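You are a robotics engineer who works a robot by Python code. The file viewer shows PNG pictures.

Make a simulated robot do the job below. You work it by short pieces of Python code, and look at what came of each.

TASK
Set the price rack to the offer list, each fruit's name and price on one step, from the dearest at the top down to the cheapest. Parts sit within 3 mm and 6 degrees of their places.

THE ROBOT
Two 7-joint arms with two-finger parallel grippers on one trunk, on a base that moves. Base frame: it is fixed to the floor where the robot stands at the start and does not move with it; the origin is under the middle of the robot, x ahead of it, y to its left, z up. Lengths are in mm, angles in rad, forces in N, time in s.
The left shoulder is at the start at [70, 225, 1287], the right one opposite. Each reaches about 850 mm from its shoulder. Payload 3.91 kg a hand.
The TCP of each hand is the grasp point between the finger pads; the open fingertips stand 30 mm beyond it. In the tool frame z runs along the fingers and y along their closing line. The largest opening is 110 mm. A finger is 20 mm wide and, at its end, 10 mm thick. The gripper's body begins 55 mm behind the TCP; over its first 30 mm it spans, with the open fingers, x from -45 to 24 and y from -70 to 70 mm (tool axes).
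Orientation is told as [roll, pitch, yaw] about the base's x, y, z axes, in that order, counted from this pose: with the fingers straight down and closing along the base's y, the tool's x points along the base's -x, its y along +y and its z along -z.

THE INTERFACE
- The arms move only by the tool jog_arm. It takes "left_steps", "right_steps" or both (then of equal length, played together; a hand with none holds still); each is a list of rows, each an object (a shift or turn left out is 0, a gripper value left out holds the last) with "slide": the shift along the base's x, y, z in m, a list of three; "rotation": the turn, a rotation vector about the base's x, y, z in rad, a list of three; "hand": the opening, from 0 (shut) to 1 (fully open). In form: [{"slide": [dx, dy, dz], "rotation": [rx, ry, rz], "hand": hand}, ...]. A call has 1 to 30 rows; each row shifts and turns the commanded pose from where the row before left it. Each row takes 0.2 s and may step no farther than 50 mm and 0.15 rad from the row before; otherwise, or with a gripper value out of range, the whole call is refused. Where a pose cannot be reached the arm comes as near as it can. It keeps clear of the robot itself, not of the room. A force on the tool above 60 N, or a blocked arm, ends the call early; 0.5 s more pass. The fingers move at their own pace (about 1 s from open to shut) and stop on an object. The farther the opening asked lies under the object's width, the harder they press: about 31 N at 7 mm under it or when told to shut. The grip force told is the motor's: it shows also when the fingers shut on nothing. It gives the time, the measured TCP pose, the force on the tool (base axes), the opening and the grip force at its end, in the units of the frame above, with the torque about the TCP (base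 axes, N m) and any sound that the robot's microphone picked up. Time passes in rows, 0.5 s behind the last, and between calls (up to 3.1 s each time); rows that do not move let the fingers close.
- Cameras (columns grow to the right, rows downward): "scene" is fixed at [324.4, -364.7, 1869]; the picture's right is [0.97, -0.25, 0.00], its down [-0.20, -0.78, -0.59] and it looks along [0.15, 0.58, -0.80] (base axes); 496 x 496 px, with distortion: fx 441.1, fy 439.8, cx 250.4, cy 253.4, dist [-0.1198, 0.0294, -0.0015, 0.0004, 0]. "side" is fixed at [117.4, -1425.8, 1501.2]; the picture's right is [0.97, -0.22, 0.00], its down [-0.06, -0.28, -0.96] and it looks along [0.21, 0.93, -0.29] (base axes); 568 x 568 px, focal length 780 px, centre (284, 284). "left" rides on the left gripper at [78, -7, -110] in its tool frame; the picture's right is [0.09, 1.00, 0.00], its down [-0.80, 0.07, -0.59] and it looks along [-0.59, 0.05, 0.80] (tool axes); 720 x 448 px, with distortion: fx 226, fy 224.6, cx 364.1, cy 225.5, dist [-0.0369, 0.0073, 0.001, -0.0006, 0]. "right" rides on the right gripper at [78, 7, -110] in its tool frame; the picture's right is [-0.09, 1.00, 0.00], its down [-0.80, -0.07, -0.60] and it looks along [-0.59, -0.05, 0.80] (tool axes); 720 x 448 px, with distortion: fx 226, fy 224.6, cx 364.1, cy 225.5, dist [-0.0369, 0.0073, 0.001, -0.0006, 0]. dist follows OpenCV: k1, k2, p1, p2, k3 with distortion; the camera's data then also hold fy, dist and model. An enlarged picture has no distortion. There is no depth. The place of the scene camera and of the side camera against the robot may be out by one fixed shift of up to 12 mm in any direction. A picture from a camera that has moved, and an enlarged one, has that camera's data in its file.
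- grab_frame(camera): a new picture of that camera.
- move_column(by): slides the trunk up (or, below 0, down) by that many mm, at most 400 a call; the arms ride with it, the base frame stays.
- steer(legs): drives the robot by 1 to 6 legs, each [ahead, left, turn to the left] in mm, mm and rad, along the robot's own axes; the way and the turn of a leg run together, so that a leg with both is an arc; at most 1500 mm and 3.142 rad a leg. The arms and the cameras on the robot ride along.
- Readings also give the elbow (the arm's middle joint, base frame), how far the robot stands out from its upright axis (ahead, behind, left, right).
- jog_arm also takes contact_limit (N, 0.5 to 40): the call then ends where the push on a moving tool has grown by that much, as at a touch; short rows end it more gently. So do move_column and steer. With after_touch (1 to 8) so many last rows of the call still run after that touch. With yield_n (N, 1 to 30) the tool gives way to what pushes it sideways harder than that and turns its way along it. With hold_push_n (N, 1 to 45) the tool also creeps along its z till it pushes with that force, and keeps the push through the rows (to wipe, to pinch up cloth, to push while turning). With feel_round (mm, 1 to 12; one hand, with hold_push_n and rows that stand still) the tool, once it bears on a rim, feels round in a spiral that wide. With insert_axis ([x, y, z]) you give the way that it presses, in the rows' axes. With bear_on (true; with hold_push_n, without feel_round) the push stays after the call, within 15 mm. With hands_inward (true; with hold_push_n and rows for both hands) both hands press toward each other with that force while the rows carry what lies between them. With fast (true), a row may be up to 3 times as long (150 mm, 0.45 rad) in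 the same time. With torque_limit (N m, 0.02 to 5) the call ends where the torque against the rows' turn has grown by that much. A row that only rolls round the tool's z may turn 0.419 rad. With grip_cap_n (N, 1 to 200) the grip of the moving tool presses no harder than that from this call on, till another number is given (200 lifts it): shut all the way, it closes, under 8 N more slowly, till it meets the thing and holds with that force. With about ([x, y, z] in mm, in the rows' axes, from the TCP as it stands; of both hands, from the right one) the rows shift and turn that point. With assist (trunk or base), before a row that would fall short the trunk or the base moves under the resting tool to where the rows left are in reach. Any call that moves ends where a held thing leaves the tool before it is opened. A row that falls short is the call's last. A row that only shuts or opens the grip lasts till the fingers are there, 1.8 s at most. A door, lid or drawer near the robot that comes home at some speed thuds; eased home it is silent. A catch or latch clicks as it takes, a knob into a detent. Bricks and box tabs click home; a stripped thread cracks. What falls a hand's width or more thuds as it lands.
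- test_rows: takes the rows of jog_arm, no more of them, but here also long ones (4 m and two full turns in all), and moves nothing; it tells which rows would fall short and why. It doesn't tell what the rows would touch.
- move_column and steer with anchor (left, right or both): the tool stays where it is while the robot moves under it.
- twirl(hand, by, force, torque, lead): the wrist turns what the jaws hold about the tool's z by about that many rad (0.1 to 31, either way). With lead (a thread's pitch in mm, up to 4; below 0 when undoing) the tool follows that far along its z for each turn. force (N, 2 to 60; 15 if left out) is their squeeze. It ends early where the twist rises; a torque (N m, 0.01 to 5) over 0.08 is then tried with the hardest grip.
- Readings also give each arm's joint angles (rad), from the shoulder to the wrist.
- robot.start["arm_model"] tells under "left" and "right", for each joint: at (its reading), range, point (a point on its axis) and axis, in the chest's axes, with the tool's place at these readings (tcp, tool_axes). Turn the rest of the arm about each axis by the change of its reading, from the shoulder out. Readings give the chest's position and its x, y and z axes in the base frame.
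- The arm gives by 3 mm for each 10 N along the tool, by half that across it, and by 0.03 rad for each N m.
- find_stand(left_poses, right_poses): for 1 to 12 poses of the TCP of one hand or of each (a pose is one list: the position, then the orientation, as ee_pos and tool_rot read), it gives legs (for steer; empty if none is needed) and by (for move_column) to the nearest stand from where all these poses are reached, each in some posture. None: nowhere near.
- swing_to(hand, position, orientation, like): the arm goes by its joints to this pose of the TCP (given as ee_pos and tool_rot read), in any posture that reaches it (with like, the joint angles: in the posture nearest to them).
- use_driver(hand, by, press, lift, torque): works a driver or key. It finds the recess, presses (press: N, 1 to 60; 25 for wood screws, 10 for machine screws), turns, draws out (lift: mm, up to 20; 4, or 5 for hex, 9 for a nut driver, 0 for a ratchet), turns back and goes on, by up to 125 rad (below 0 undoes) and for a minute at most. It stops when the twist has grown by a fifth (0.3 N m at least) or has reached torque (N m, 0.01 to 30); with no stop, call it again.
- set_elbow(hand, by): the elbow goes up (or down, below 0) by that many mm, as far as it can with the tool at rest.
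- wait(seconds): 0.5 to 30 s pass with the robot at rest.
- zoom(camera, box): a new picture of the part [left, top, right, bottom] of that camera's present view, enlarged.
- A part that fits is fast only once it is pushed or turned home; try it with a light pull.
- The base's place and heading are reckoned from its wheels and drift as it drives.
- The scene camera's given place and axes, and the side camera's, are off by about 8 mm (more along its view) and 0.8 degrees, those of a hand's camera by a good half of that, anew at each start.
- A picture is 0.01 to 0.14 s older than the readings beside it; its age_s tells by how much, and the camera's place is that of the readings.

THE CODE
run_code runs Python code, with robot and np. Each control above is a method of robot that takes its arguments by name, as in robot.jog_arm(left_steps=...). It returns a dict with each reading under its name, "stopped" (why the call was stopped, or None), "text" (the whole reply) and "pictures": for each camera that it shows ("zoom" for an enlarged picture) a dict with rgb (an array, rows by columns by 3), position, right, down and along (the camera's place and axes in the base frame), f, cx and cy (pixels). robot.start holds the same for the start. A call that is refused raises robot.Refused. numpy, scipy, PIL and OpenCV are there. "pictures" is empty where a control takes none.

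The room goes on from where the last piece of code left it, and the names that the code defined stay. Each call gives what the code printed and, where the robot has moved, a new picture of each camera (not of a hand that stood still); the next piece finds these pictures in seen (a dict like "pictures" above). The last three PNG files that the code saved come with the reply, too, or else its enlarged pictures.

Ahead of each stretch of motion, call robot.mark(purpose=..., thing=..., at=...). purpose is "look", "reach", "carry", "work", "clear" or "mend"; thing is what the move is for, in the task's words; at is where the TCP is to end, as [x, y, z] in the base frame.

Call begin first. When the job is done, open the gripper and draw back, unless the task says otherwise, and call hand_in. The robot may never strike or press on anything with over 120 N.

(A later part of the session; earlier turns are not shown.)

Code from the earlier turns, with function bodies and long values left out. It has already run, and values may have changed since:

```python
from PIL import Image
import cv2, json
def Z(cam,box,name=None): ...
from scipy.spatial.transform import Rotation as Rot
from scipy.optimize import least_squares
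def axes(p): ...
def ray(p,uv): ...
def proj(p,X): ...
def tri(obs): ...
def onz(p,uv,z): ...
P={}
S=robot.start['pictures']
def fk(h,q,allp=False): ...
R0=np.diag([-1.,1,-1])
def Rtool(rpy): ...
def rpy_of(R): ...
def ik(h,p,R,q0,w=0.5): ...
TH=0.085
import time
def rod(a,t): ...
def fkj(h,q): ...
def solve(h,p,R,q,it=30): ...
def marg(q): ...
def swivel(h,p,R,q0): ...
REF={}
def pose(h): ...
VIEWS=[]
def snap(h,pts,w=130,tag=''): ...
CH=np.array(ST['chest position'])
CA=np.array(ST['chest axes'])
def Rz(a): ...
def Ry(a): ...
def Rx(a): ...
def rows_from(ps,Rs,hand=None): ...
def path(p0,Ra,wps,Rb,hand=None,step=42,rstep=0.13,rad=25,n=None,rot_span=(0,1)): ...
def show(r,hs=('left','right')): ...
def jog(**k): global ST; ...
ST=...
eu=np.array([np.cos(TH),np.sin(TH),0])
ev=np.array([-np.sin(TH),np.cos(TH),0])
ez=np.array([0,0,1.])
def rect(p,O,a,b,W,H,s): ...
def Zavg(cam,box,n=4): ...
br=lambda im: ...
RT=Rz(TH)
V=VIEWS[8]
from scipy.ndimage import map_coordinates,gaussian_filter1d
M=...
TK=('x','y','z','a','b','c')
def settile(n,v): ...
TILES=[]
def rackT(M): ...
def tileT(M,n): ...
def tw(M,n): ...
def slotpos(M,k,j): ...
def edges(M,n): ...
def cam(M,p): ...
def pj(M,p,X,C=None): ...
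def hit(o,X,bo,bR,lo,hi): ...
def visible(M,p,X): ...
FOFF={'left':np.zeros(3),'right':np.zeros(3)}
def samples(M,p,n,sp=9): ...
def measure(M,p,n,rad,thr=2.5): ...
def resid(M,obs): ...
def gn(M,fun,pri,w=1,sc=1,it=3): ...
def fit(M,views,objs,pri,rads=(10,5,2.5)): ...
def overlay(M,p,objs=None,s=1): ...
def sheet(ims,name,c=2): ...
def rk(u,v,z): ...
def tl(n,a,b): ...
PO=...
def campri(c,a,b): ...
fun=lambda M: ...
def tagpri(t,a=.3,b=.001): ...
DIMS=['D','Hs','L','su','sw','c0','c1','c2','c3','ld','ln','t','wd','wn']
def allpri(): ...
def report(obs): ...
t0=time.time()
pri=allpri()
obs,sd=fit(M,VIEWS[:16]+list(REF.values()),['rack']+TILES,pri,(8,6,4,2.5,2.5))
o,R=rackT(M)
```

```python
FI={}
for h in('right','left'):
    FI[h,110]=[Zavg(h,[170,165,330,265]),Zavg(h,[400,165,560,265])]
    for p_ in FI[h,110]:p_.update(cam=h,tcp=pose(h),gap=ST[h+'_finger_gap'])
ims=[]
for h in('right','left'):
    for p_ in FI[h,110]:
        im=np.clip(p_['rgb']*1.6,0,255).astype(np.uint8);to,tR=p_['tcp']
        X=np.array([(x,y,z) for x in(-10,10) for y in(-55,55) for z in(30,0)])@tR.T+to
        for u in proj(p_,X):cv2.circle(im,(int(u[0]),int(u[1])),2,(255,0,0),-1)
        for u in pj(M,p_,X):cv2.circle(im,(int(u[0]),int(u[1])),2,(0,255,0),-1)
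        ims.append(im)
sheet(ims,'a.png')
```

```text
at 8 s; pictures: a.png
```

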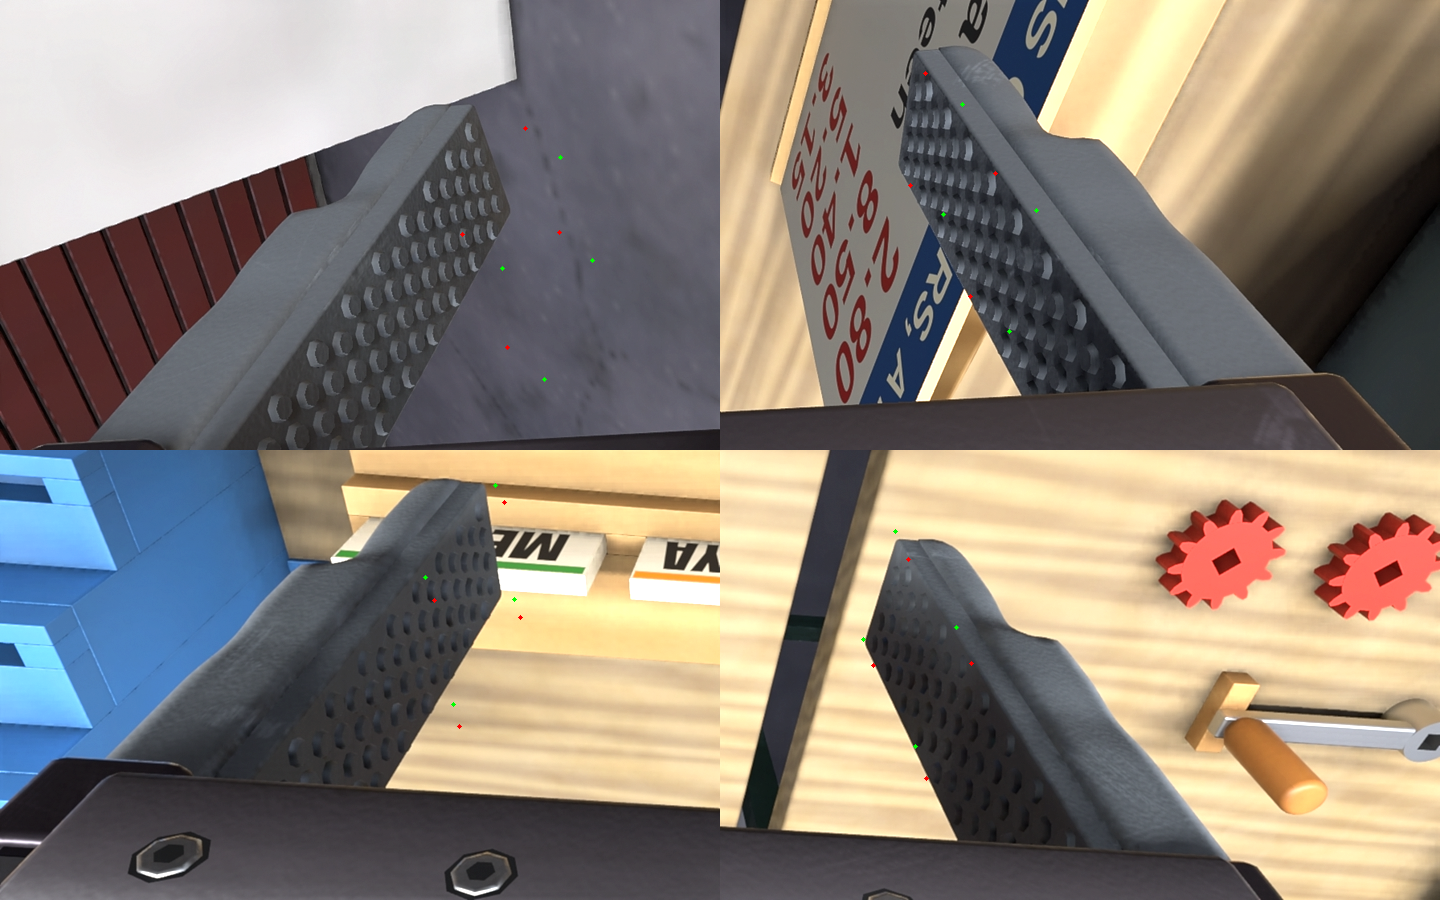

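```python
for h in('right','left'):
    L=[dict(S[h],tcp=(np.array(robot.start[h+'_ee_pos']),Rtool(robot.start[h+'_tool_rot'])))]+[v for v in VIEWS if v['cam']==h][::4]+FI[h,110]
    for v in L:
        to,tR=v['tcp'];print(h,v['position'],tR.T@(v['position']-to),Rot.from_matrix(tR.T@axes(v).T).as_rotvec()*1000)
print(ST['text'])
```

```text
right [ 266.2 -287.3 1356.4] [  77.73    6.32 -108.37] [-484.68 -526.45 1596.36]
right [ 443.2   61.2 1357.2] [  77.63    7.62 -109.93] [-480.02 -525.13 1598.5 ]
right [ 443.2   61.2 1357.2] [  77.63    7.62 -109.93] [-480.02 -525.13 1598.5 ]
right [ 870.4  158.1 1308.4] [  78.78    5.64 -109.1 ] [-478.8  -524.91 1596.13]
right [ 870.4  158.1 1308.4] [  78.78    5.64 -109.1 ] [-478.8  -524.91 1596.13]
right [ 870.4  158.1 1308.4] [  78.78    5.64 -109.1 ] [-478.8  -524.91 1596.13]
left [ 260.1  474.6 1281.9] [  78.02   -7.51 -108.94] [-512.75 -470.66 1428.15]
left [ 368.3  817.7 1282.9] [  78.09   -7.24 -110.62] [-514.95 -470.43 1429.41]
left [ 368.3  817.7 1282.9] [  78.09   -7.24 -110.62] [-514.95 -470.43 1429.41]
left [ 368.7  817.5 1282.8] [  76.21   -5.48 -110.18] [-512.84 -469.34 1430.3 ]
left [ 368.7  817.5 1282.8] [  76.21   -5.48 -110.18] [-512.84 -469.34 1430.3 ]
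clock: 8.4
left_ee_pos: [444.1, 829.7, 1172.6]
left_tool_rot: [-0.003, 0.0, 0.093]
left_ft_force: [0.1, -0.4, 0.0]
left_torque: [-0.03, -0.01, -0.03]
left_finger_gap: 110.0
left_gripper_force: 0.0
left_joint angles: [0.223, 2.365, -0.339, 1.986, -1.176, 0.681, 1.895]
left_elbow: [152.2, 763.5, 1496.0]
right_ee_pos: [916.1, 240.9, 1212.5]
right_tool_rot: [-0.587, 0.111, 1.826]
right_ft_force: [0.5, 0.9, 0.1]
right_torque: [0.02, 0.07, -0.02]
right_finger_gap: 110.1
right_gripper_force: 0.1
right_joint angles: [2.025, 0.225, -2.04, 0.871, -1.086, 0.197, 0.534]
right_elbow: [516.5, 76.9, 1408.2]
trunk travel left (down, up): [-782.0, 158.0]
robot x, y, heading: [154.7, 319.9, 0.093]
stands out: [825.0, 265.0, 552.0, 353.0]
chest position: [157.1, 322.5, 1286.4]
chest axes: [[0.9958, 0.0918, -0.0039], [-0.0918, 0.9958, -0.0014], [0.0038, 0.0017, 1.0]]
at 8 s; pictures: none, as the robot has not moved
```

```python
def camrot(s,az,ti):
    r=np.array([-s*np.sin(az),np.cos(az),0]);a=np.array([-np.sin(ti)*np.cos(az),-s*np.sin(ti)*np.sin(az),np.cos(ti)]);return np.array([r,np.cross(a,r),a])
L=[(h,dict(S[h],tcp=(0,Rtool(robot.start[h+'_tool_rot'])))) for h in('left','right')]+[(v['cam'],v) for v in (VIEWS[0],VIEWS[8],VIEWS[16],FI['left',110][0])]
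s=least_squares(lambda x:np.concatenate([Rot.from_matrix(camrot(1 if h=='right' else -1,*x).T@axes(v)@v['tcp'][1]).as_rotvec() for h,v in L]),[.09,.63]);print(s.x*1000,s.fun*1000)
CAMR={'right':camrot(1,*s.x),'left':camrot(-1,*s.x)};CAMT={'right':np.array([77.8,6.9,-109.8]),'left':np.array([77.8,-6.9,-109.8])}
def tool_of(p,h):
    R=axes(p).T@CAMR[h];return p['position']-R@CAMT[h],R
def pose(h):return tool_of(robot.grab_frame(camera=h)['pictures'][h],h)
for v in VIEWS+FI['left',110]+FI['right',110]:v['tcp']=tool_of(v,v['cam'])
M.update(fw=10,fz=30,fg=0)
def fp(p,sx,sy):return lambda M:p['tcp'][0]+p['tcp'][1]@np.array([sx*M['fw'],sy*(p['gap']/2+M['fg']),M['fz']])
FP=[]
for h,i,sx,uv in[('right',0,1,(472,106)),('right',0,-1,(510,211)),('right',1,1,(197,53)),('right',1,-1,(179,165)),('left',0,1,(485,34)),('left',0,-1,(501,145)),('left',1,1,(178,91)),('left',1,-1,(146,194))]:
    p_=FI[h,110][i];FP.append((p_,uv,fp(p_,sx,2*i-1)))
R1=[(VIEWS[16],(203,46),rk(5,0,4)),(VIEWS[16],(536,153),rk(4,0,4)),(VIEWS[16],(196,350),lambda M:slotpos(M,4,1)+rackT(M)[1]@[-5.5,-18.5,0])]
def fit2(M,views,objs,pri,pts,rads,wp=.3):
    for rad in rads:
        obs=[o for p in views for n in objs if n not in p.get('skip',()) for o in [measure(M,p,n,rad)] if o]
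        pf=lambda M:np.concatenate([pj(M,p,f(M))[0]-uv for p,uv,f in pts])
        w=np.concatenate([o['w'] for o in obs]);sc=np.r_[np.full(len(w),max(.6,rad/4)),np.full(2*len(pts),500)]
        sd=gn(M,lambda M:np.r_[np.concatenate(resid(M,obs)),pf(M)],pri,np.r_[w,np.full(2*len(pts),wp)],sc,2)
    print(pf(M));return obs,sd
pri=allpri();pri.update({n+k:(M[n+k],20) for n in TILES for k in 'xyz'});pri.update({c+'6':(0,.002) for c in('left','right','scene','side')})
pri.update(fw=(10,1),fz=(30,1),fg=(0,.5),D=(48,.02),Hs=(45,.02),**tagpri('l0',10,.01),**tagpri('r1',3,.003))
obs,sd=fit2(M,VIEWS[:16]+list(REF.values()),['rack']+TILES,pri,FP+R1,(4,))
obs,sd=fit2(M,VIEWS[:17]+list(REF.values()),['rack']+TILES,pri,FP,(8,4,2.5))
report(obs);print({k:(round(M[k],4),round(float(sd[k]),4)) for k in pri if k[:3] not in TILES})
```

```text
[ 87.69 635.81] [-0.88  0.    0.52  1.34  2.87  0.31 -0.   -1.09 -1.7   1.09  1.06 -0.4  -1.34 -1.87  0.46  0.53 -1.04 -1.06]
[ 1.95  2.66  1.77  3.08 -2.81 -2.72  0.49 -1.06 -0.41  0.28  0.61 -0.06  0.39  0.5   0.1   0.08 -1.96 -1.4   1.83  1.04  0.06 -0.34]
[ 1.97  2.85  1.83  3.25 -2.87 -2.86  0.51 -1.18 -0.42  0.29  0.62 -0.05  0.39  0.48  0.1   0.07]
{'r0': (3165, 0.16), 'l0': (3283, 0.18), 'r1': (318, 0.15), 'scene': (4865, 0.11), 'side': (6497, 0.13)}
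{'left0': (3.4444, 0.8087), 'left1': (4.6959, 0.887), 'left2': (0.7039, 1.367), 'left3': (0.0006, 0.0043), 'left4': (0.0002, 0.0043), 'left5': (-0.0032, 0.0033), 'right0': (4.4562, 0.2631), 'right1': (1.6283, 0.5745), 'right2': (6.3961, 1.2737), 'right3': (-0.0038, 0.0005), 'right4': (0.0061, 0.0004), 'right5': (0.0027, 0.0003), 'scene0': (3.5696, 0.7605), 'scene1': (-14.5735, 0.8301), 'scene2': (14.582, 1.7275), 'scene3': (0.0017, 0.0004), 'scene4': (-0.003, 0.0004), 'scene5': (-0.0059, 0.0003), 'side0': (1.0428, 0.8051), 'side1': (-4.3715, 1.2392), 'side2': (13.1789, 2.2731), 'side3': (0.0004, 0.0002), 'side4': (-0.0065, 0.0003), 'side5': (0.0017, 0.0003), 'x0': (499.4813, 0.6566), 'y0': (227.9101, 0.2859), 'z0': (829.131, 1.2816), 'th': (0.0837, 0.0003), 'D': (47.9859, 0.018), 'Hs': (45.0184, 0.0177), 'L': (309.8803, 0.1299), 'su': (13.9566, 0.0181), 'sw': (10.9532, 0.0205), 'c0': (30.9214, 0.0477), 'c1': (82.9585, 0.0635), 'c2': (142.9584, 0.0761), 'c3': (239.9656, 0.1083), 'ld': (36.899, 0.0446), 'ln': (110.8387, 0.0948), 't': (10.2728, 0.0164), 'wd': (36.0633, 0.0388), 'wn': (110.1299, 0.0758), 'left6': (0.0004, 0.0016), 'right6': (0.0014, 0.0013), 'scene6': (0.0, 0.0011), 'side6': (-0.0003, 0.0011), 'fw': (9.5493, 0.2101), 'fz': (29.8308, 0.8987), 'fg': (0.7425, 0.4079), 'l0_0': (7.8759, 0.894), 'l0_1': (3.2835, 0.9098), 'l0_2': (-0.0291, 1.0616), 'l0_3': (0.0002, 0.0041), 'l0_4': (0.0046, 0.0043), 'l0_5': (-0.0137, 0.0035), 'r1_0': (-0.0859, 0.7123), 'r1_1': (-3.8933, 0.7861), 'r1_2': (1.2164, 0.6456), 'r1_3': (-0.0031, 0.001), 'r1_4': (0.001, 0.0008), 'r1_5': (-0.0018, 0.001)}
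at 8 s; pictures: none, as the robot has not moved
```

```python
def rayM(M,p,uv):
    pos,A,f=cam(M,p);d=A.T@np.array([(uv[0]-p['cx'])/f,(uv[1]-p['cy'])/f,1]);return pos,d
def onplane(p,uv,ax,val):
    o,R=rackT(M);a,d=rayM(M,p,uv);a=(a-o)@R;d=d@R;return a+d*(val-a[ax])/d[ax]
o,R=rackT(M)
for n in('d00','d05','d20','n00','n21'):print(n,tileT(M,n)[0],(tileT(M,n)[0]-o)@R)
print('slot floor',onplane(VIEWS[13],(274,145),0,19.5),onplane(VIEWS[13],(243,307),0,67.5),'seam',onplane(P['si_rack'],(523,186),1,0))
print('tray',[onplane(P['si_dig'],uv,0,-25) for uv in [(224,378),(226,449)]],[onplane(P['si_dig'],uv,0,-40.5) for uv in [(205,461),(205,487),(205,497)]])
print('ntray',[onplane(P['si_nam'],uv,0,-25) for uv in [(154,258),(155,334)]],[onplane(P['si_nam'],uv,0,-40.5) for uv in [(131,342),(131,371),(131,379)]])
RG_={'right':Rz(TH+np.pi/2)@R0,'left':Rz(TH-np.pi/2)@R0}
pL=np.array([603,678,1090.])
oo=swivel('left',CA@(pL-CH),CA@RG_['left'],[1.9,.9,-2.1,1.7,-1.1,.4,.7]);m=max(oo,key=lambda x:x[0]);qL=m[1];print(m)
q0=np.array(ST['left_joint angles'])
for t in np.linspace(0,1,9):
    T,A,J,pts=fkj('left',q0+(qL-q0)*t);print(CA.T@T+CH,CA.T@pts[3]+CH)
rows=path(*pose('left'),[(603,678,980)],RG_['left'],hand=.25);print(robot.test_rows(left_steps=rows)['text'])
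rows+=[{'slide':[-.1,-.2,-.06]},{'slide':[.19,.016,.2]}];print(robot.test_rows(left_steps=rows)['text'])
```

```text
d00 [485.8  151.47 863.38] [-20.03 -75.03  34.25]
d05 [ 509.21 -127.57  863.44] [ -20.02 -355.05   34.31]
d20 [655.21 165.62 893.34] [149.98 -75.09  64.21]
n00 [431.93 794.21 863.25] [-19.97 569.97  34.12]
n21 [612.15 678.88 893.16] [149.97 439.97  64.03]
slot floor [ 19.5  179.65 -20.56] [ 67.5  183.54  28.73] seam [239.51   0.   163.41]
tray [array([ -25.  , -368.38,   31.31]), array([ -25.  , -373.47,   -7.46])] [array([ -40.5 , -383.18,   -7.22]), array([ -40.5 , -383.93,  -21.95]), array([ -40.5 , -384.22,  -27.63])]
ntray [array([-25.  , 378.88,  36.11]), array([-25.  , 379.61,  -6.53])] [array([-40.5 , 370.  ,  -6.39]), array([-40.5 , 371.27, -23.04]), array([-40.5 , 371.63, -27.64])]
(np.float64(0.16980245006737205), array([ 2.33,  0.87, -2.4 ,  1.77, -1.28,  0.41,  0.76]), array([225.51, 444.35, 130.12]))
[ 440.68  829.67 1174.45] [ 154.02  762.94 1495.18]
[ 428.06  836.42 1134.93] [ 117.57  797.47 1437.76]
[ 439.75  812.65 1089.1 ] [ 111.75  824.25 1375.3 ]
[ 469.34  766.69 1053.19] [ 135.22  842.38 1321.8 ]
[ 504.3   711.6  1033.92] [ 180.54  851.1  1288.91]
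[ 534.93  662.91 1029.19] [ 236.07  849.81 1283.57]
[ 559.38  635.41 1034.74] [ 288.57  838.24 1306.84]
[ 581.48  639.53 1051.84] [ 325.91  816.52 1354.03]
[ 603.05  678.04 1089.97] [ 339.31  785.18 1415.95]
every row is in reach
left hand would fall short: row 16, 17 (row 16: joint 1, 2 at its end (1 is at the shoulder); short by 52.0 mm and 0.0 rad; another posture of the arm reaches the last pose; with assist the robot looks for a place from which the rows are in reach)
at 8 s; pictures: scene, side
```

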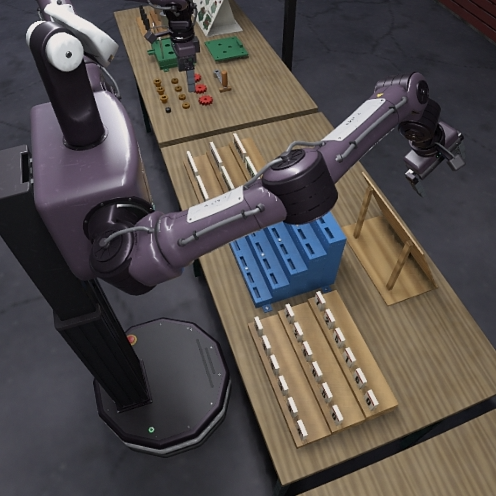

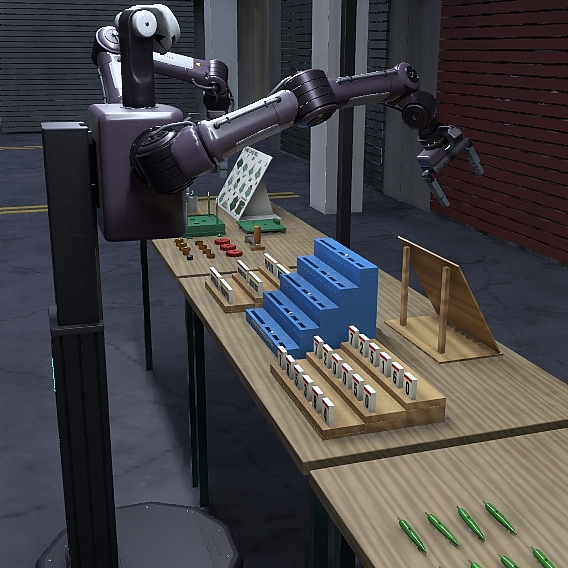

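```python
M.update(H=60,dep=18)
def truetool(M,p):
    t=p['tag'];e=np.array([M.get(f'{t}_{k}',0) for k in range(6)]);c=cam(M,p)[0];Re=Rot.from_rotvec(e[3:]).as_matrix()
    return c+Re@(p['tcp'][0]-(c-e[:3])),Re@p['tcp'][1]
def visible(M,p,X):
    o=cam(M,p)[0];v=np.ones(len(X),bool);ro,rR=rackT(M);e=0.05
    for k in range(5):v&=~hit(o,X,ro,rR,(k*M['D']+e,e,-35),(5*M['D']-e,M['L']-e,k*M['Hs']-e))
    for n in TILES:
        a=M['t']/2-e;b=tw(M,n)/2-e;v&=~hit(o,X,*tileT(M,n),(-a,-b,-M['H']+e),(a,b,-e))
    if 'tcp' in p:
        g=p['gap']/2;to,tR=truetool(M,p);gi=g+.3 if g<6 else g-.5
        for lo,hi in[((-12,gi,-60),(12,g+13,32)),((-12,-g-13,-60),(12,-gi,32)),((-12,g+1,-60),(13,g+22,7)),((-12,-g-22,-60),(13,-g-1,7)),((-45,-75,-85),(28,75,-52))]:v&=~hit(o,X,to,tR,lo,hi)
    return v
TH=M['th'];eu=np.array([np.cos(TH),np.sin(TH),0]);ev=np.array([-np.sin(TH),np.cos(TH),0]);RT=Rz(TH)
RG_={'right':Rz(TH+np.pi/2)@R0,'left':Rz(TH-np.pi/2)@R0};OPEN=24/110
fl=lambda v:[float(x) for x in v]
pR=tileT(M,'d00')[0]+ez*45;pL2=tileT(M,'n21')[0]+ez*45-[6,2,0]
rr=path(*pose('right'),[(620,160,1140),pR+ez*80,pR],RG_['right'],hand=OPEN,rad=70,rot_span=(0,.7))
tt=robot.test_rows(right_steps=rr)['text'];print(len(rr),tt)
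robot.mark(purpose='reach',thing='name MELON',at=fl(pL2))
ST=robot.swing_to(hand='left',position=fl(pL),orientation=fl(rpy_of(RG_['left'])),like=fl(qL));show(ST)
rl=path(*pose('left'),[pL2],RG_['left'],hand=OPEN,n=len(rr))
tt=robot.test_rows(right_steps=rr,left_steps=rl)['text'];print(tt)
if 'every row' in tt and 'short' not in tt: jog(left_steps=rl,right_steps=rr);print(pose('left')[0]-pL2,pose('right')[0]-pR)
```

```text
17 every row is in reach
t 13.8 stopped None chest [158.2, 322.2, 1286.3]
  left [603.2, 676.9, 1090.4] [0.001, 0.001, -1.489] F [0.1, 0.2, 0.1] gap 110.0 0.0 q [2.299, 0.909, -2.327, 1.785, -1.335, 0.377, 0.749]
  right [917.0, 239.0, 1213.3] [-0.587, 0.111, 1.826] F [-0.1, 0.0, 0.7] gap 110.1 0.0 q [2.028, 0.227, -2.042, 0.878, -1.086, 0.197, 0.538]
every row is in reach
t 18.5 stopped None chest [156.9, 320.7, 1288.2]
  left [605.0, 675.8, 938.7] [0.002, 0.002, -1.49] F [-0.4, 0.5, -0.1] gap 24.7 0.1 q [1.824, 0.922, -2.206, 1.679, -1.124, 0.101, 0.723]
  right [485.1, 152.7, 908.7] [0.003, 0.004, 1.651] F [-0.1, 0.0, 0.5] gap 24.3 0.1 q [1.677, 0.911, -2.169, 2.26, -1.122, -0.269, 1.279]
  > left joints allow a turn about the tool's z of: [3.84, -2.269]
  > right joints allow a turn about the tool's z of: [1.745, -4.363]
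[-1.17 -1.58  0.68] [0.97 0.68 0.07]
at 18 s; pictures: scene, right, left, side
```

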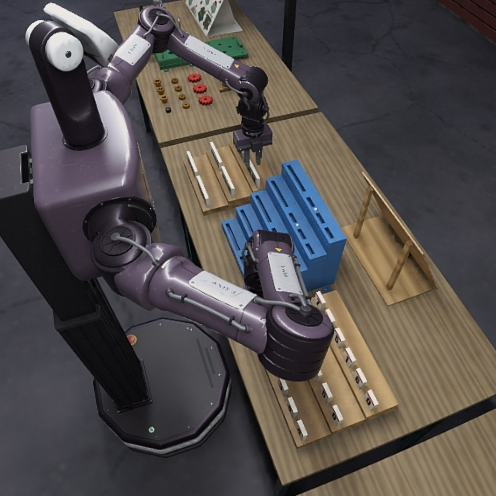

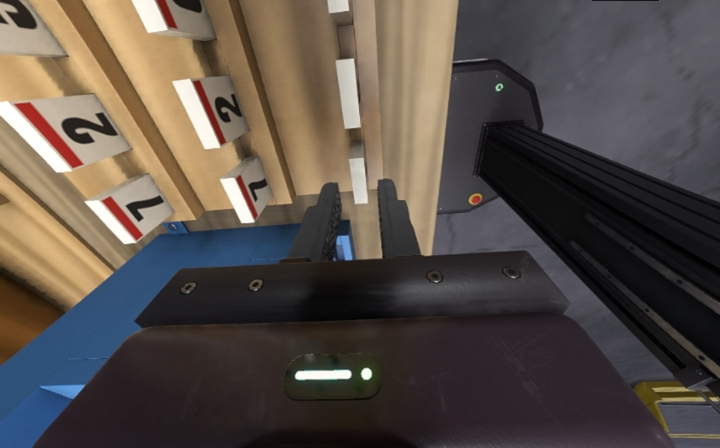

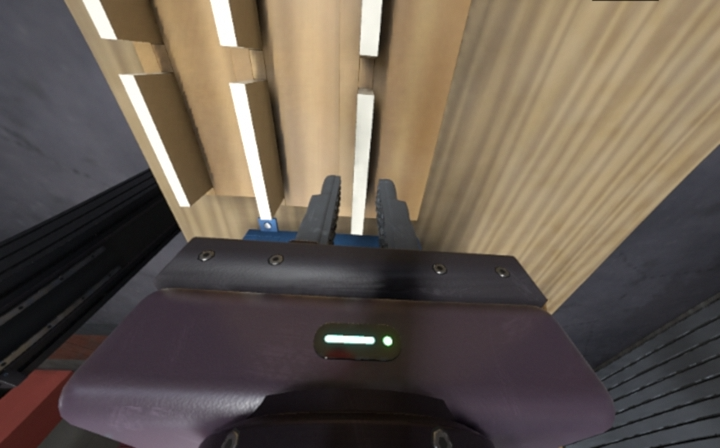

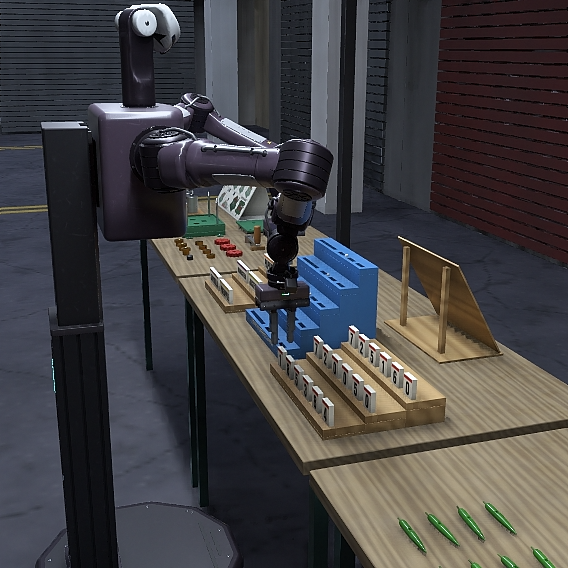

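```python
NT=[0];LOG=[]
def shots(h,boxes):
    NT[0]+=1;tag=f'{h[0]}v{NT[0]}';out=[]
    for b in boxes:
        p=Z(h,b);p.update(cam=h,tag=tag,gap=ST[h+'_finger_gap']);p['tcp']=tool_of(p,h);out.append(p)
    tagpri(tag);return tag,out
WIDE=[120,0,600,299];FINE=[[280,150,440,250],[280,50,440,150],[40,70,330,250],[390,70,680,250]]
def score(M,p,objs):
    if 'G' not in p:
        im=cv2.GaussianBlur(p['rgb'].astype(np.float32),(0,0),1.3);p['G']=(cv2.Sobel(im,-1,1,0)/8,cv2.Sobel(im,-1,0,1)/8)
    X=[];N=[]
    for n in objs:
        s=samples(M,p,n,8)
        if s:E=edges(M,n);X.append(E[s[0],0]+(E[s[0],1]-E[s[0],0])*s[1][:,None]);N.append(np.c_[-s[3][:,1],s[3][:,0]])
    X=np.concatenate(X);N=np.concatenate(N);C=cam(M,p);H,W=p['rgb'].shape[:2]
    def f(d):
        uv=np.rint(pj(M,p,X-d,C)).astype(int);u=np.clip(uv[:,0],0,W-1);v=np.clip(uv[:,1],0,H-1)
        return np.minimum(np.linalg.norm(p['G'][0][v,u]*N[:,:1]+p['G'][1][v,u]*N[:,1:],axis=1),25).mean()
    return f
def locate(h,e0,held=None,rng=4):
    tag,vs=shots(h,[WIDE]+FINE)
    for k in range(6):M[f'{tag}_{k}']=float(e0[k])
    objs=['rack']+[n for n in TILES if n!=held]
    f=score(M,vs[0],objs);g=np.arange(-rng,rng+.1,1.);d=max(([a,b,c] for a in g for b in g for c in(-3,0,3)),key=lambda d:f(np.array(d)))
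    for k in range(3):M[f'{tag}_{k}']+=d[k]
    pri={f'{tag}_{k}':(M[f'{tag}_{k}'],5 if k<3 else .01) for k in range(6)}
    fit(M,vs[:1],objs,pri,(6,4,2.5));obs,sd=fit(M,vs,objs,pri,(4,2.5,2.5));report(obs)
    e=np.array([M[k] for k in pri]);print(h,tag,'err',e[:3],e[3:]*1000,'sd',np.array([sd[k] for k in pri])*[1,1,1,1e3,1e3,1e3],'tcp err',truetool(M,vs[0])[0]-vs[0]['tcp'][0])
    return e,vs
eL,vL=locate('left',[6,2,0,0,.0046,-.0137],rng=8);eR,vR=locate('right',np.zeros(6),rng=8)
sheet([overlay(M,v) for v in vL[:2]+vR[:2]],'a.png')
```

```text
{'lv1': (620, 0.09)}
left lv1 err [7.63 0.46 0.31] [  2.64  -1.4  -12.62] sd [0.21 0.19 0.21 1.16 1.27 0.36] tcp err [6.86 0.64 0.13]
{'rv2': (601, 0.18)}
right rv2 err [-1.04  0.95  0.72] [-0.18  2.11 -1.46] sd [0.09 0.13 0.09 0.84 0.56 0.25] tcp err [-1.16  0.93  0.69]
at 18 s; pictures: a.png
```

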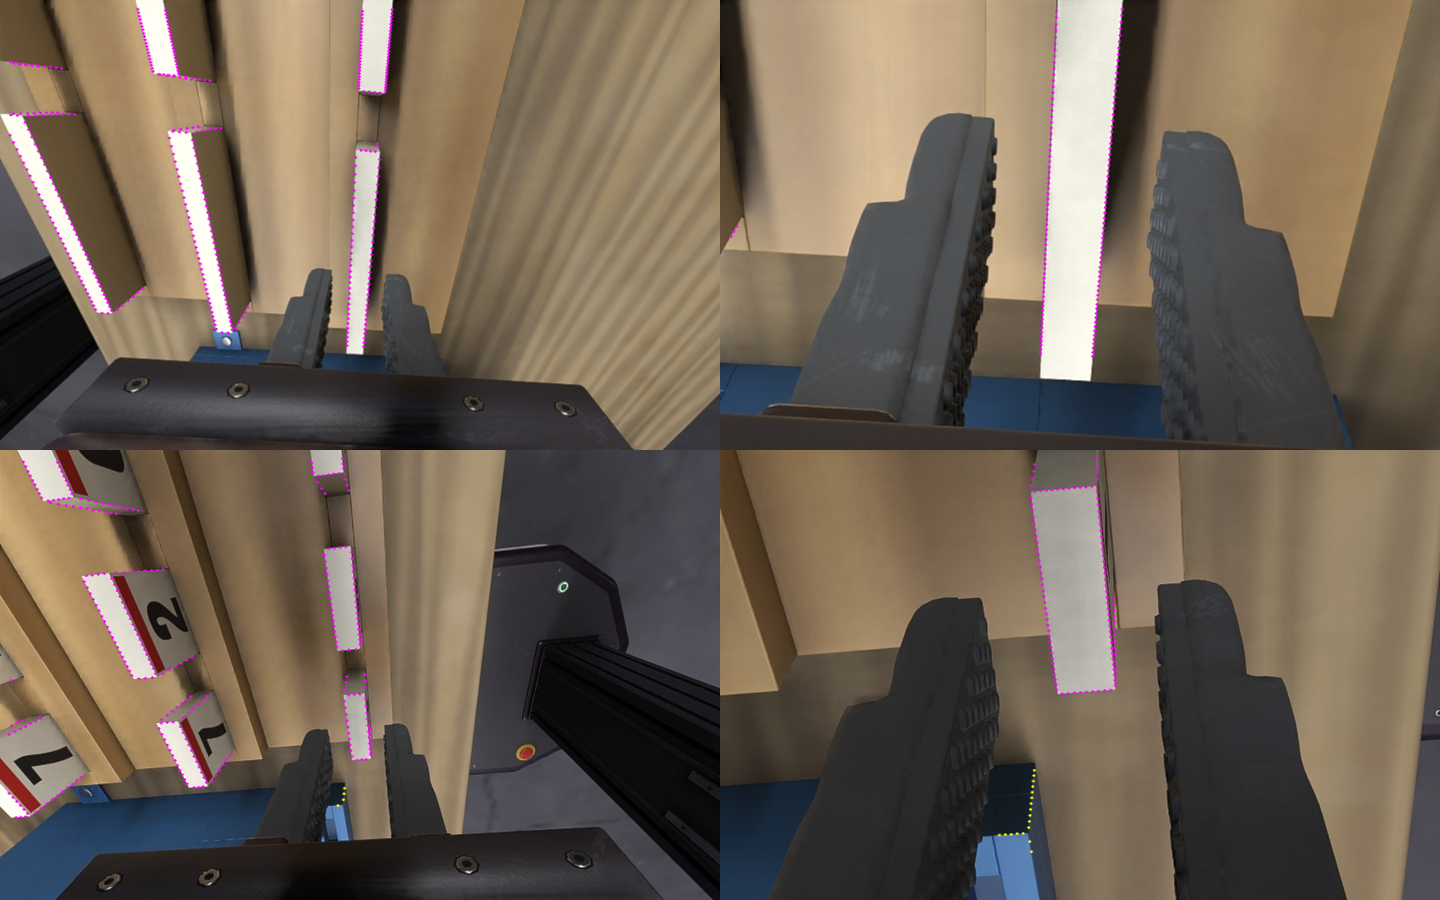

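```python
FP2=[(vL[1],(273,119),fp(vL[1],1,-1)),(vL[1],(444,132),fp(vL[1],1,1)),(vR[1],(259,150),fp(vR[1],1,-1)),(vR[1],(439,135),fp(vR[1],1,1))]
def notag(p):q=dict(p);q.pop('tag',None);return q
for p_,uv,f in FP2:print(pj(M,notag(p_),f(M))[0]-uv)
ims=[]
for p_,uv,f in FP+FP2:
    u=pj(M,notag(p_),f(M))[0];x0,y0=int(uv[0])-25,int(uv[1])-25
    im=cv2.resize(np.clip(p_['rgb'][y0:y0+50,x0:x0+50]*1.7,0,255).astype(np.uint8),None,fx=6,fy=6,interpolation=cv2.INTER_CUBIC)
    cv2.circle(im,(int((u[0]-x0+.5)*6),int((u[1]-y0+.5)*6)),3,(0,255,0),-1);cv2.circle(im,(153,153),2,(255,0,0),-1);ims.append(im)
sheet(ims,'a.png',4)
for h,v,n in(('left',vL,'n21'),('right',vR,'d00')):
    to,tR=truetool(M,v[0]);print(h,RT.T@(to-tileT(M,n)[0]),Rot.from_matrix(tR@RG_[h].T).as_rotvec()*1000)
```

```text
[1.53 0.46]
[2.32 0.95]
[2.01 0.12]
[-2.78  1.14]
left [-0.55 -2.9  45.82] [  3.4   -1.9  -14.68]
right [-0.06  1.62 45.77] [-3.35  2.82 -3.66]
at 18 s; pictures: a.png
```

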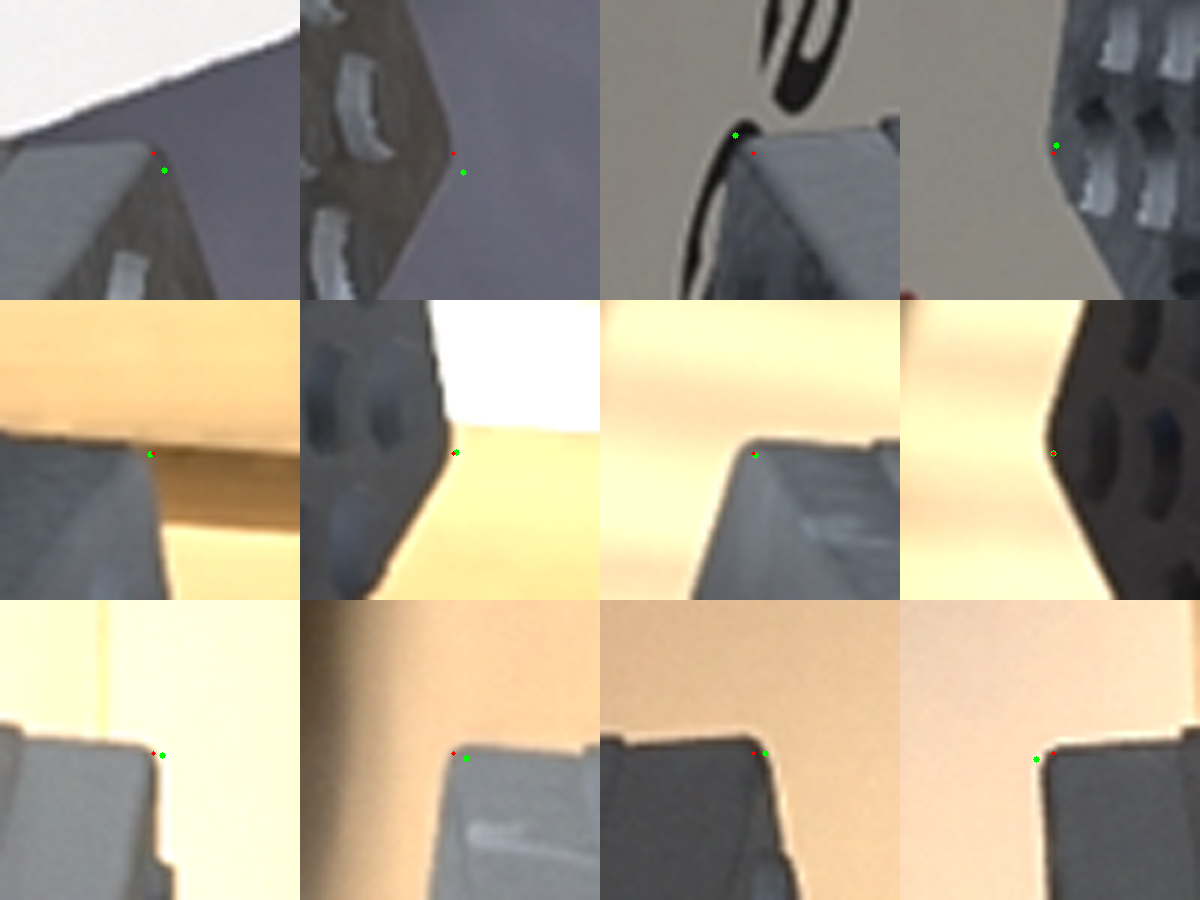

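```python
E={'left':eL,'right':eR};VV={'left':vL,'right':vR}
def here(h):return truetool(M,VV[h][0])
def loc(h,held=None,rng=3):
    E[h],VV[h]=locate(h,E[h],held,rng);LOG.append((h,VV[h][0]['tcp'][0],E[h]));return here(h)
GZ=8
to,tR=here('left');tg=tileT(M,'n21')[0]+ez*GZ
robot.mark(purpose='reach',thing='name MELON',at=fl(tg-E['left'][:3]))
p0=pose('left');jog(left_steps=path(to,tR,[tg],RG_['left'],step=20));p1=pose('left')
print('cmd',tg-to,'reported',p1[0]-p0[0])
to,tR=loc('left');print(RT.T@(to-tg),Rot.from_matrix(tR@RG_['left'].T).as_rotvec()*1000)
sheet([overlay(M,v) for v in VV['left'][:2]],'a.png')
```

```text
t 19.6 stopped None chest [156.4, 322.5, 1286.1]
  left [606.6, 678.5, 900.7] [-0.003, 0.002, -1.47] F [0.0, 0.8, 0.9] gap 24.7 0.0 q [1.693, 0.906, -2.154, 1.609, -1.082, 0.054, 0.703]
  > left joints allow a turn about the tool's z of: [3.84, -2.443]
cmd [  0.31   2.93 -37.82] reported [  2.36   2.17 -38.68]
{'lv3': (588, 0.16)}
left lv3 err [5.87 0.27 0.01] [  2.37  -2.55 -13.97] sd [0.12 0.12 0.15 0.96 1.   0.31] tcp err [ 5.14  0.4  -0.14]
[ 0.24 -1.03 -1.14] [3.22 2.41 2.95]
at 20 s; pictures: scene, left, side, a.png
```

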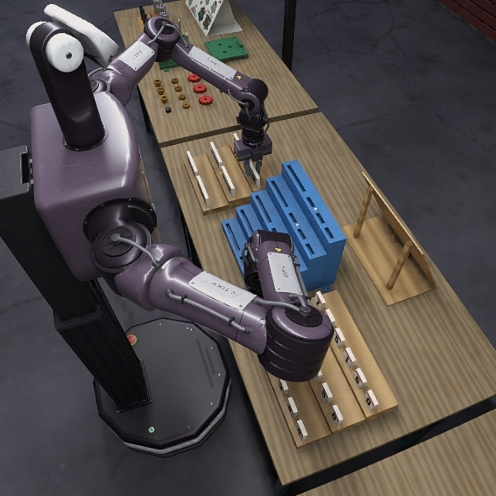

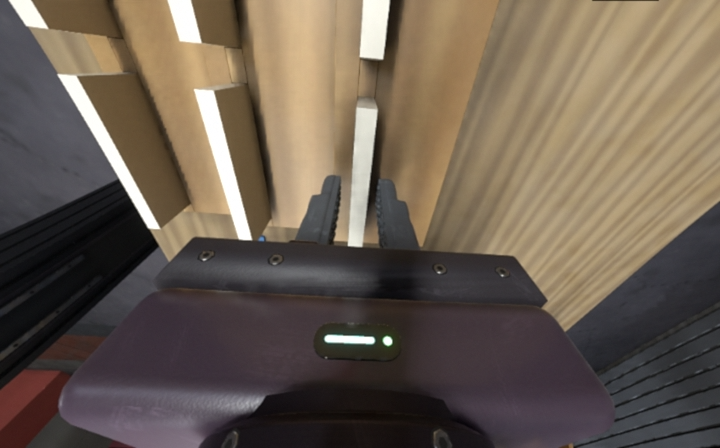

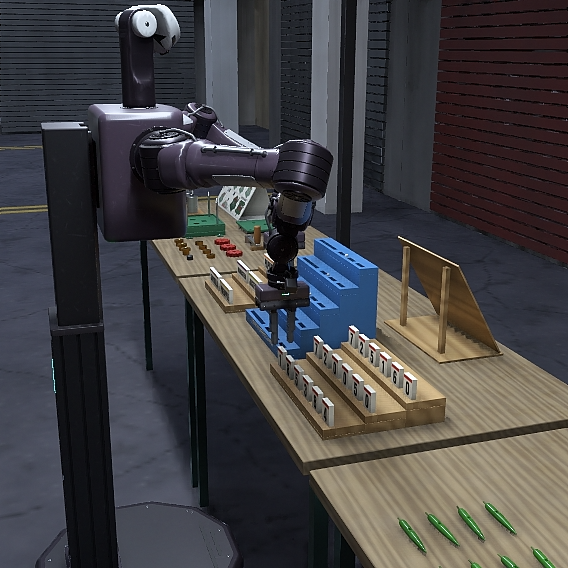

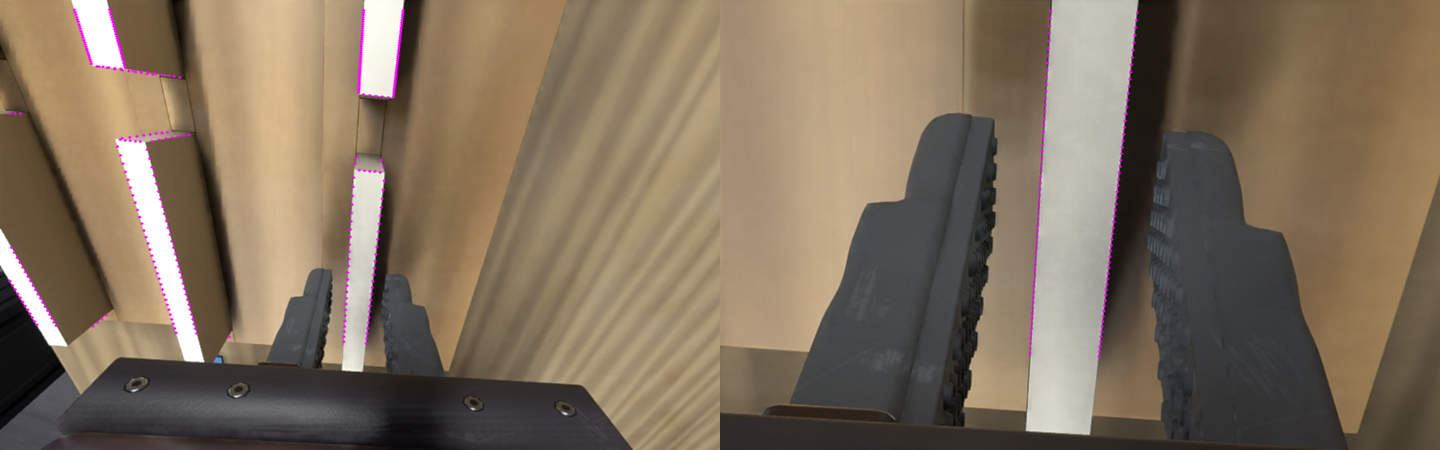

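```python
jog(left_steps=[{'hand':0.0}]);print(ST['left_torque'])
def fittile(h,n,free,rads=(6,4,2.5,2.5),held=True,extra=()):
    vs=VV[h][:3]
    for v in vs:v['held']=n if held else None
    pri={n+k:(M[n+k],s) for k,s in zip(TK,free)}
    obs,sd=fit(M,vs+list(extra),[n],pri,rads);report(obs);print(n,'sd',np.array([sd[k] for k in pri])*[1,1,1,1e3,1e3,1e3]);return tileT(M,n)
def inhand(h,n):
    to,tR=here(h);o,R=tileT(M,n);return tR.T@(o-to),tR.T@R
def prin(h,n):
    a,b=inhand(h,n);print('in hand (u,v,z)',RT.T@RG_[h]@a,Rot.from_matrix(RT.T@RG_[h]@b).as_rotvec()*1000)
HOME={n:tileT(M,n) for n in TILES}
to,tR=loc('left','n21');print(RT.T@(to-tg),Rot.from_matrix(tR@RG_['left'].T).as_rotvec()*1000)
o,R=fittile('left','n21',[1,1,.1,.002,.02,.02],held=False);print(RT.T@(o-HOME['n21'][0]),Rot.from_matrix(RT.T@R).as_rotvec()*1000);prin('left','n21')
sheet([overlay(M,v) for v in VV['left'][1:3]],'a.png')
```

```text
t 20.4 stopped None chest [156.4, 322.6, 1286.1]
  left [606.7, 679.0, 900.8] [-0.003, 0.002, -1.47] F [0.8, -0.3, 0.1] gap 9.0 31.5 q [1.693, 0.906, -2.155, 1.607, -1.082, 0.056, 0.702]
  > left joints allow a turn about the tool's z of: [3.84, -2.443]
[-0.01, 0.0, 0.0]
{'lv4': (433, 0.13)}
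left lv4 err [ 6.79  0.56 -0.12] [  2.73  -0.96 -13.02] sd [0.14 0.13 0.17 0.99 1.11 0.34] tcp err [ 5.94  0.74 -0.31]
[ 0.43 -0.55 -0.97] [3.35 2.76 2.72]
{'lv4': (106, 0.39)}
n21 sd [0.06 0.04 0.1  1.93 3.26 1.63]
[ 0.16 -0.13 -0.04] [-1.02  2.95 -0.45]
in hand (u,v,z) [-0.25  0.39 -7.07] [-4.58  0.48 -3.17]
at 20 s; pictures: scene, left, side, a.png
```

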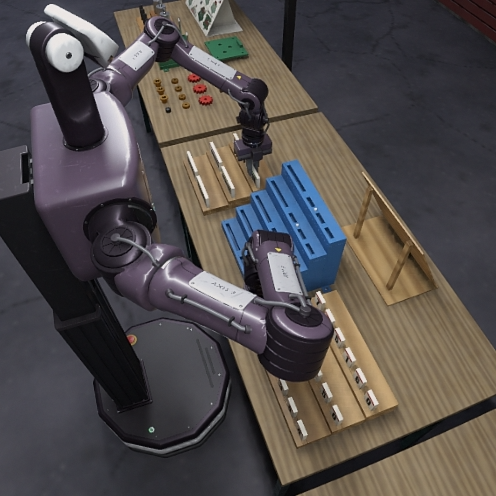

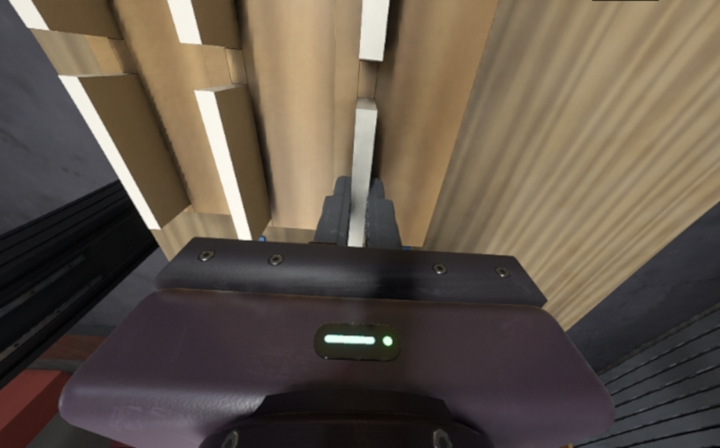

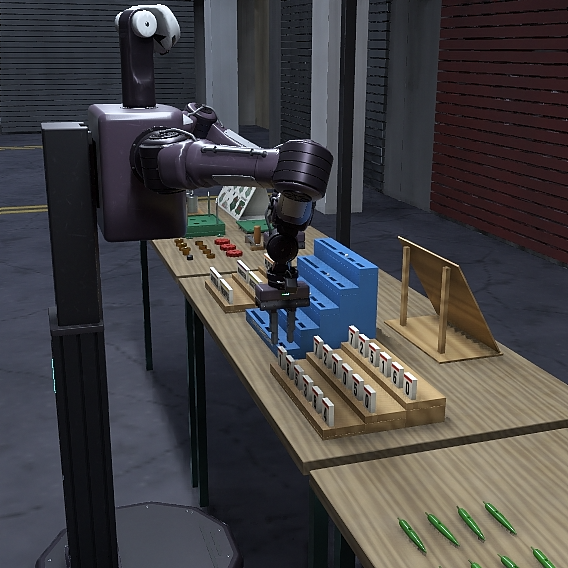

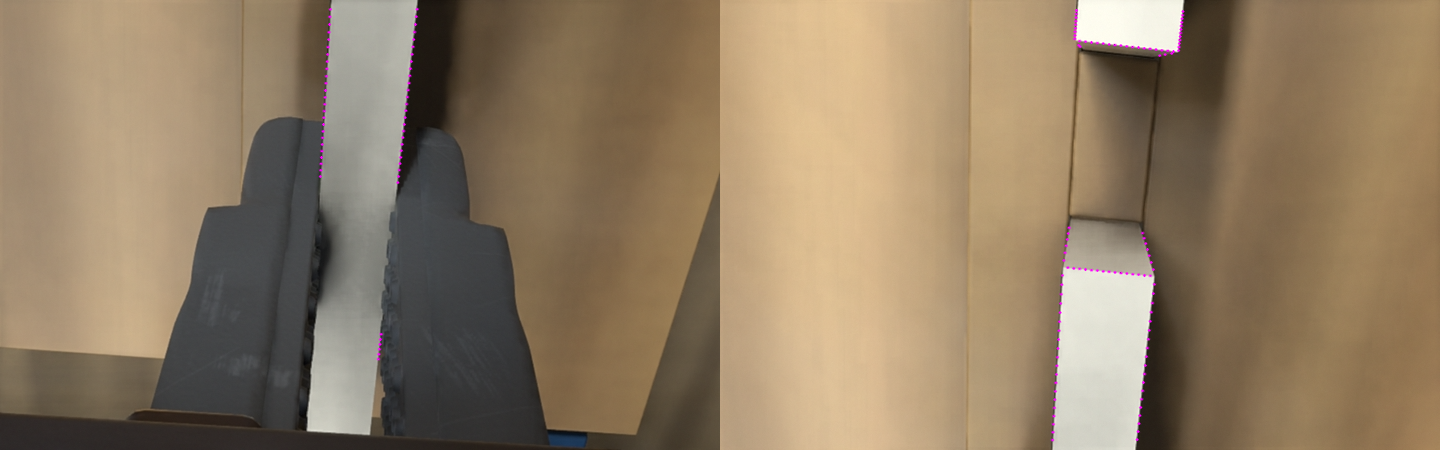

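```python
def W(u,v,z):o,R=rackT(M);return o+R@np.array([u,v,z],float)
def Q(X):o,R=rackT(M);return (np.array(X)-o)@R
IH={}
def setheld(h,n):
    to,tR=here(h);a,b=IH[h];settile(n,[*(to+tR@a),*Rot.from_matrix(tR@b).as_euler('xyz')])
def away(n):M[n+'z']=-5000.
def tile_err(n,k,j):
    o,R=tileT(M,n);b=o-R[:,2]*M['H'];return RT.T@(b-slotpos(M,k,j)),Rot.from_matrix(RT.T@R).as_rotvec()
def check(h,rows):
    t=robot.test_rows(**{h+'_steps':rows})['text']
    if 'short' in t or 'every row' not in t:raise RuntimeError(t)
IH['left']=inhand('left','n21');to,tR=here('left')
rows=path(to,tR,[to+ez*79,W(14,385,135),W(14,240,102),W(14,240,75)],RG_['left'],step=36);check('left',rows)
robot.mark(purpose='carry',thing='name MELON',at=fl(W(14,240,49)))
jog(left_steps=rows);away('n21')
to,tR=loc('left','n21',6);print(Q(to),Rot.from_matrix(RT.T@tR@RG_['left'].T@RT).as_rotvec()*1000)
setheld('left','n21');print(*tile_err('n21',0,3))
for v in VV['left']:v['held']='n21'
sheet([overlay(M,VV['left'][i]) for i in(0,1,2,4)],'a.png')
```

```text
t 24.1 stopped None chest [156.0, 320.4, 1284.9]
  left [487.2, 469.5, 901.9] [-0.003, -0.004, -1.468] F [-0.7, 0.6, -1.4] gap 9.0 30.8 q [1.621, 0.595, -2.061, 2.094, -1.14, -0.187, 1.456]
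  > left joints allow a turn about the tool's z of: [4.538, -1.571]
{'lv5': (689, 0.36)}
left lv5 err [ 3.18 -1.79  0.93] [  8.01  -0.14 -11.18] sd [0.14 0.21 0.09 1.13 0.89 0.94] tcp err [ 2.37 -1.01  0.35]
[ 12.03 241.75  74.58] [1.92 0.6  7.13]
[-2.25  2.03  7.51] [-0.  0.  0.]
at 24 s; pictures: scene, left, side, a.png
```

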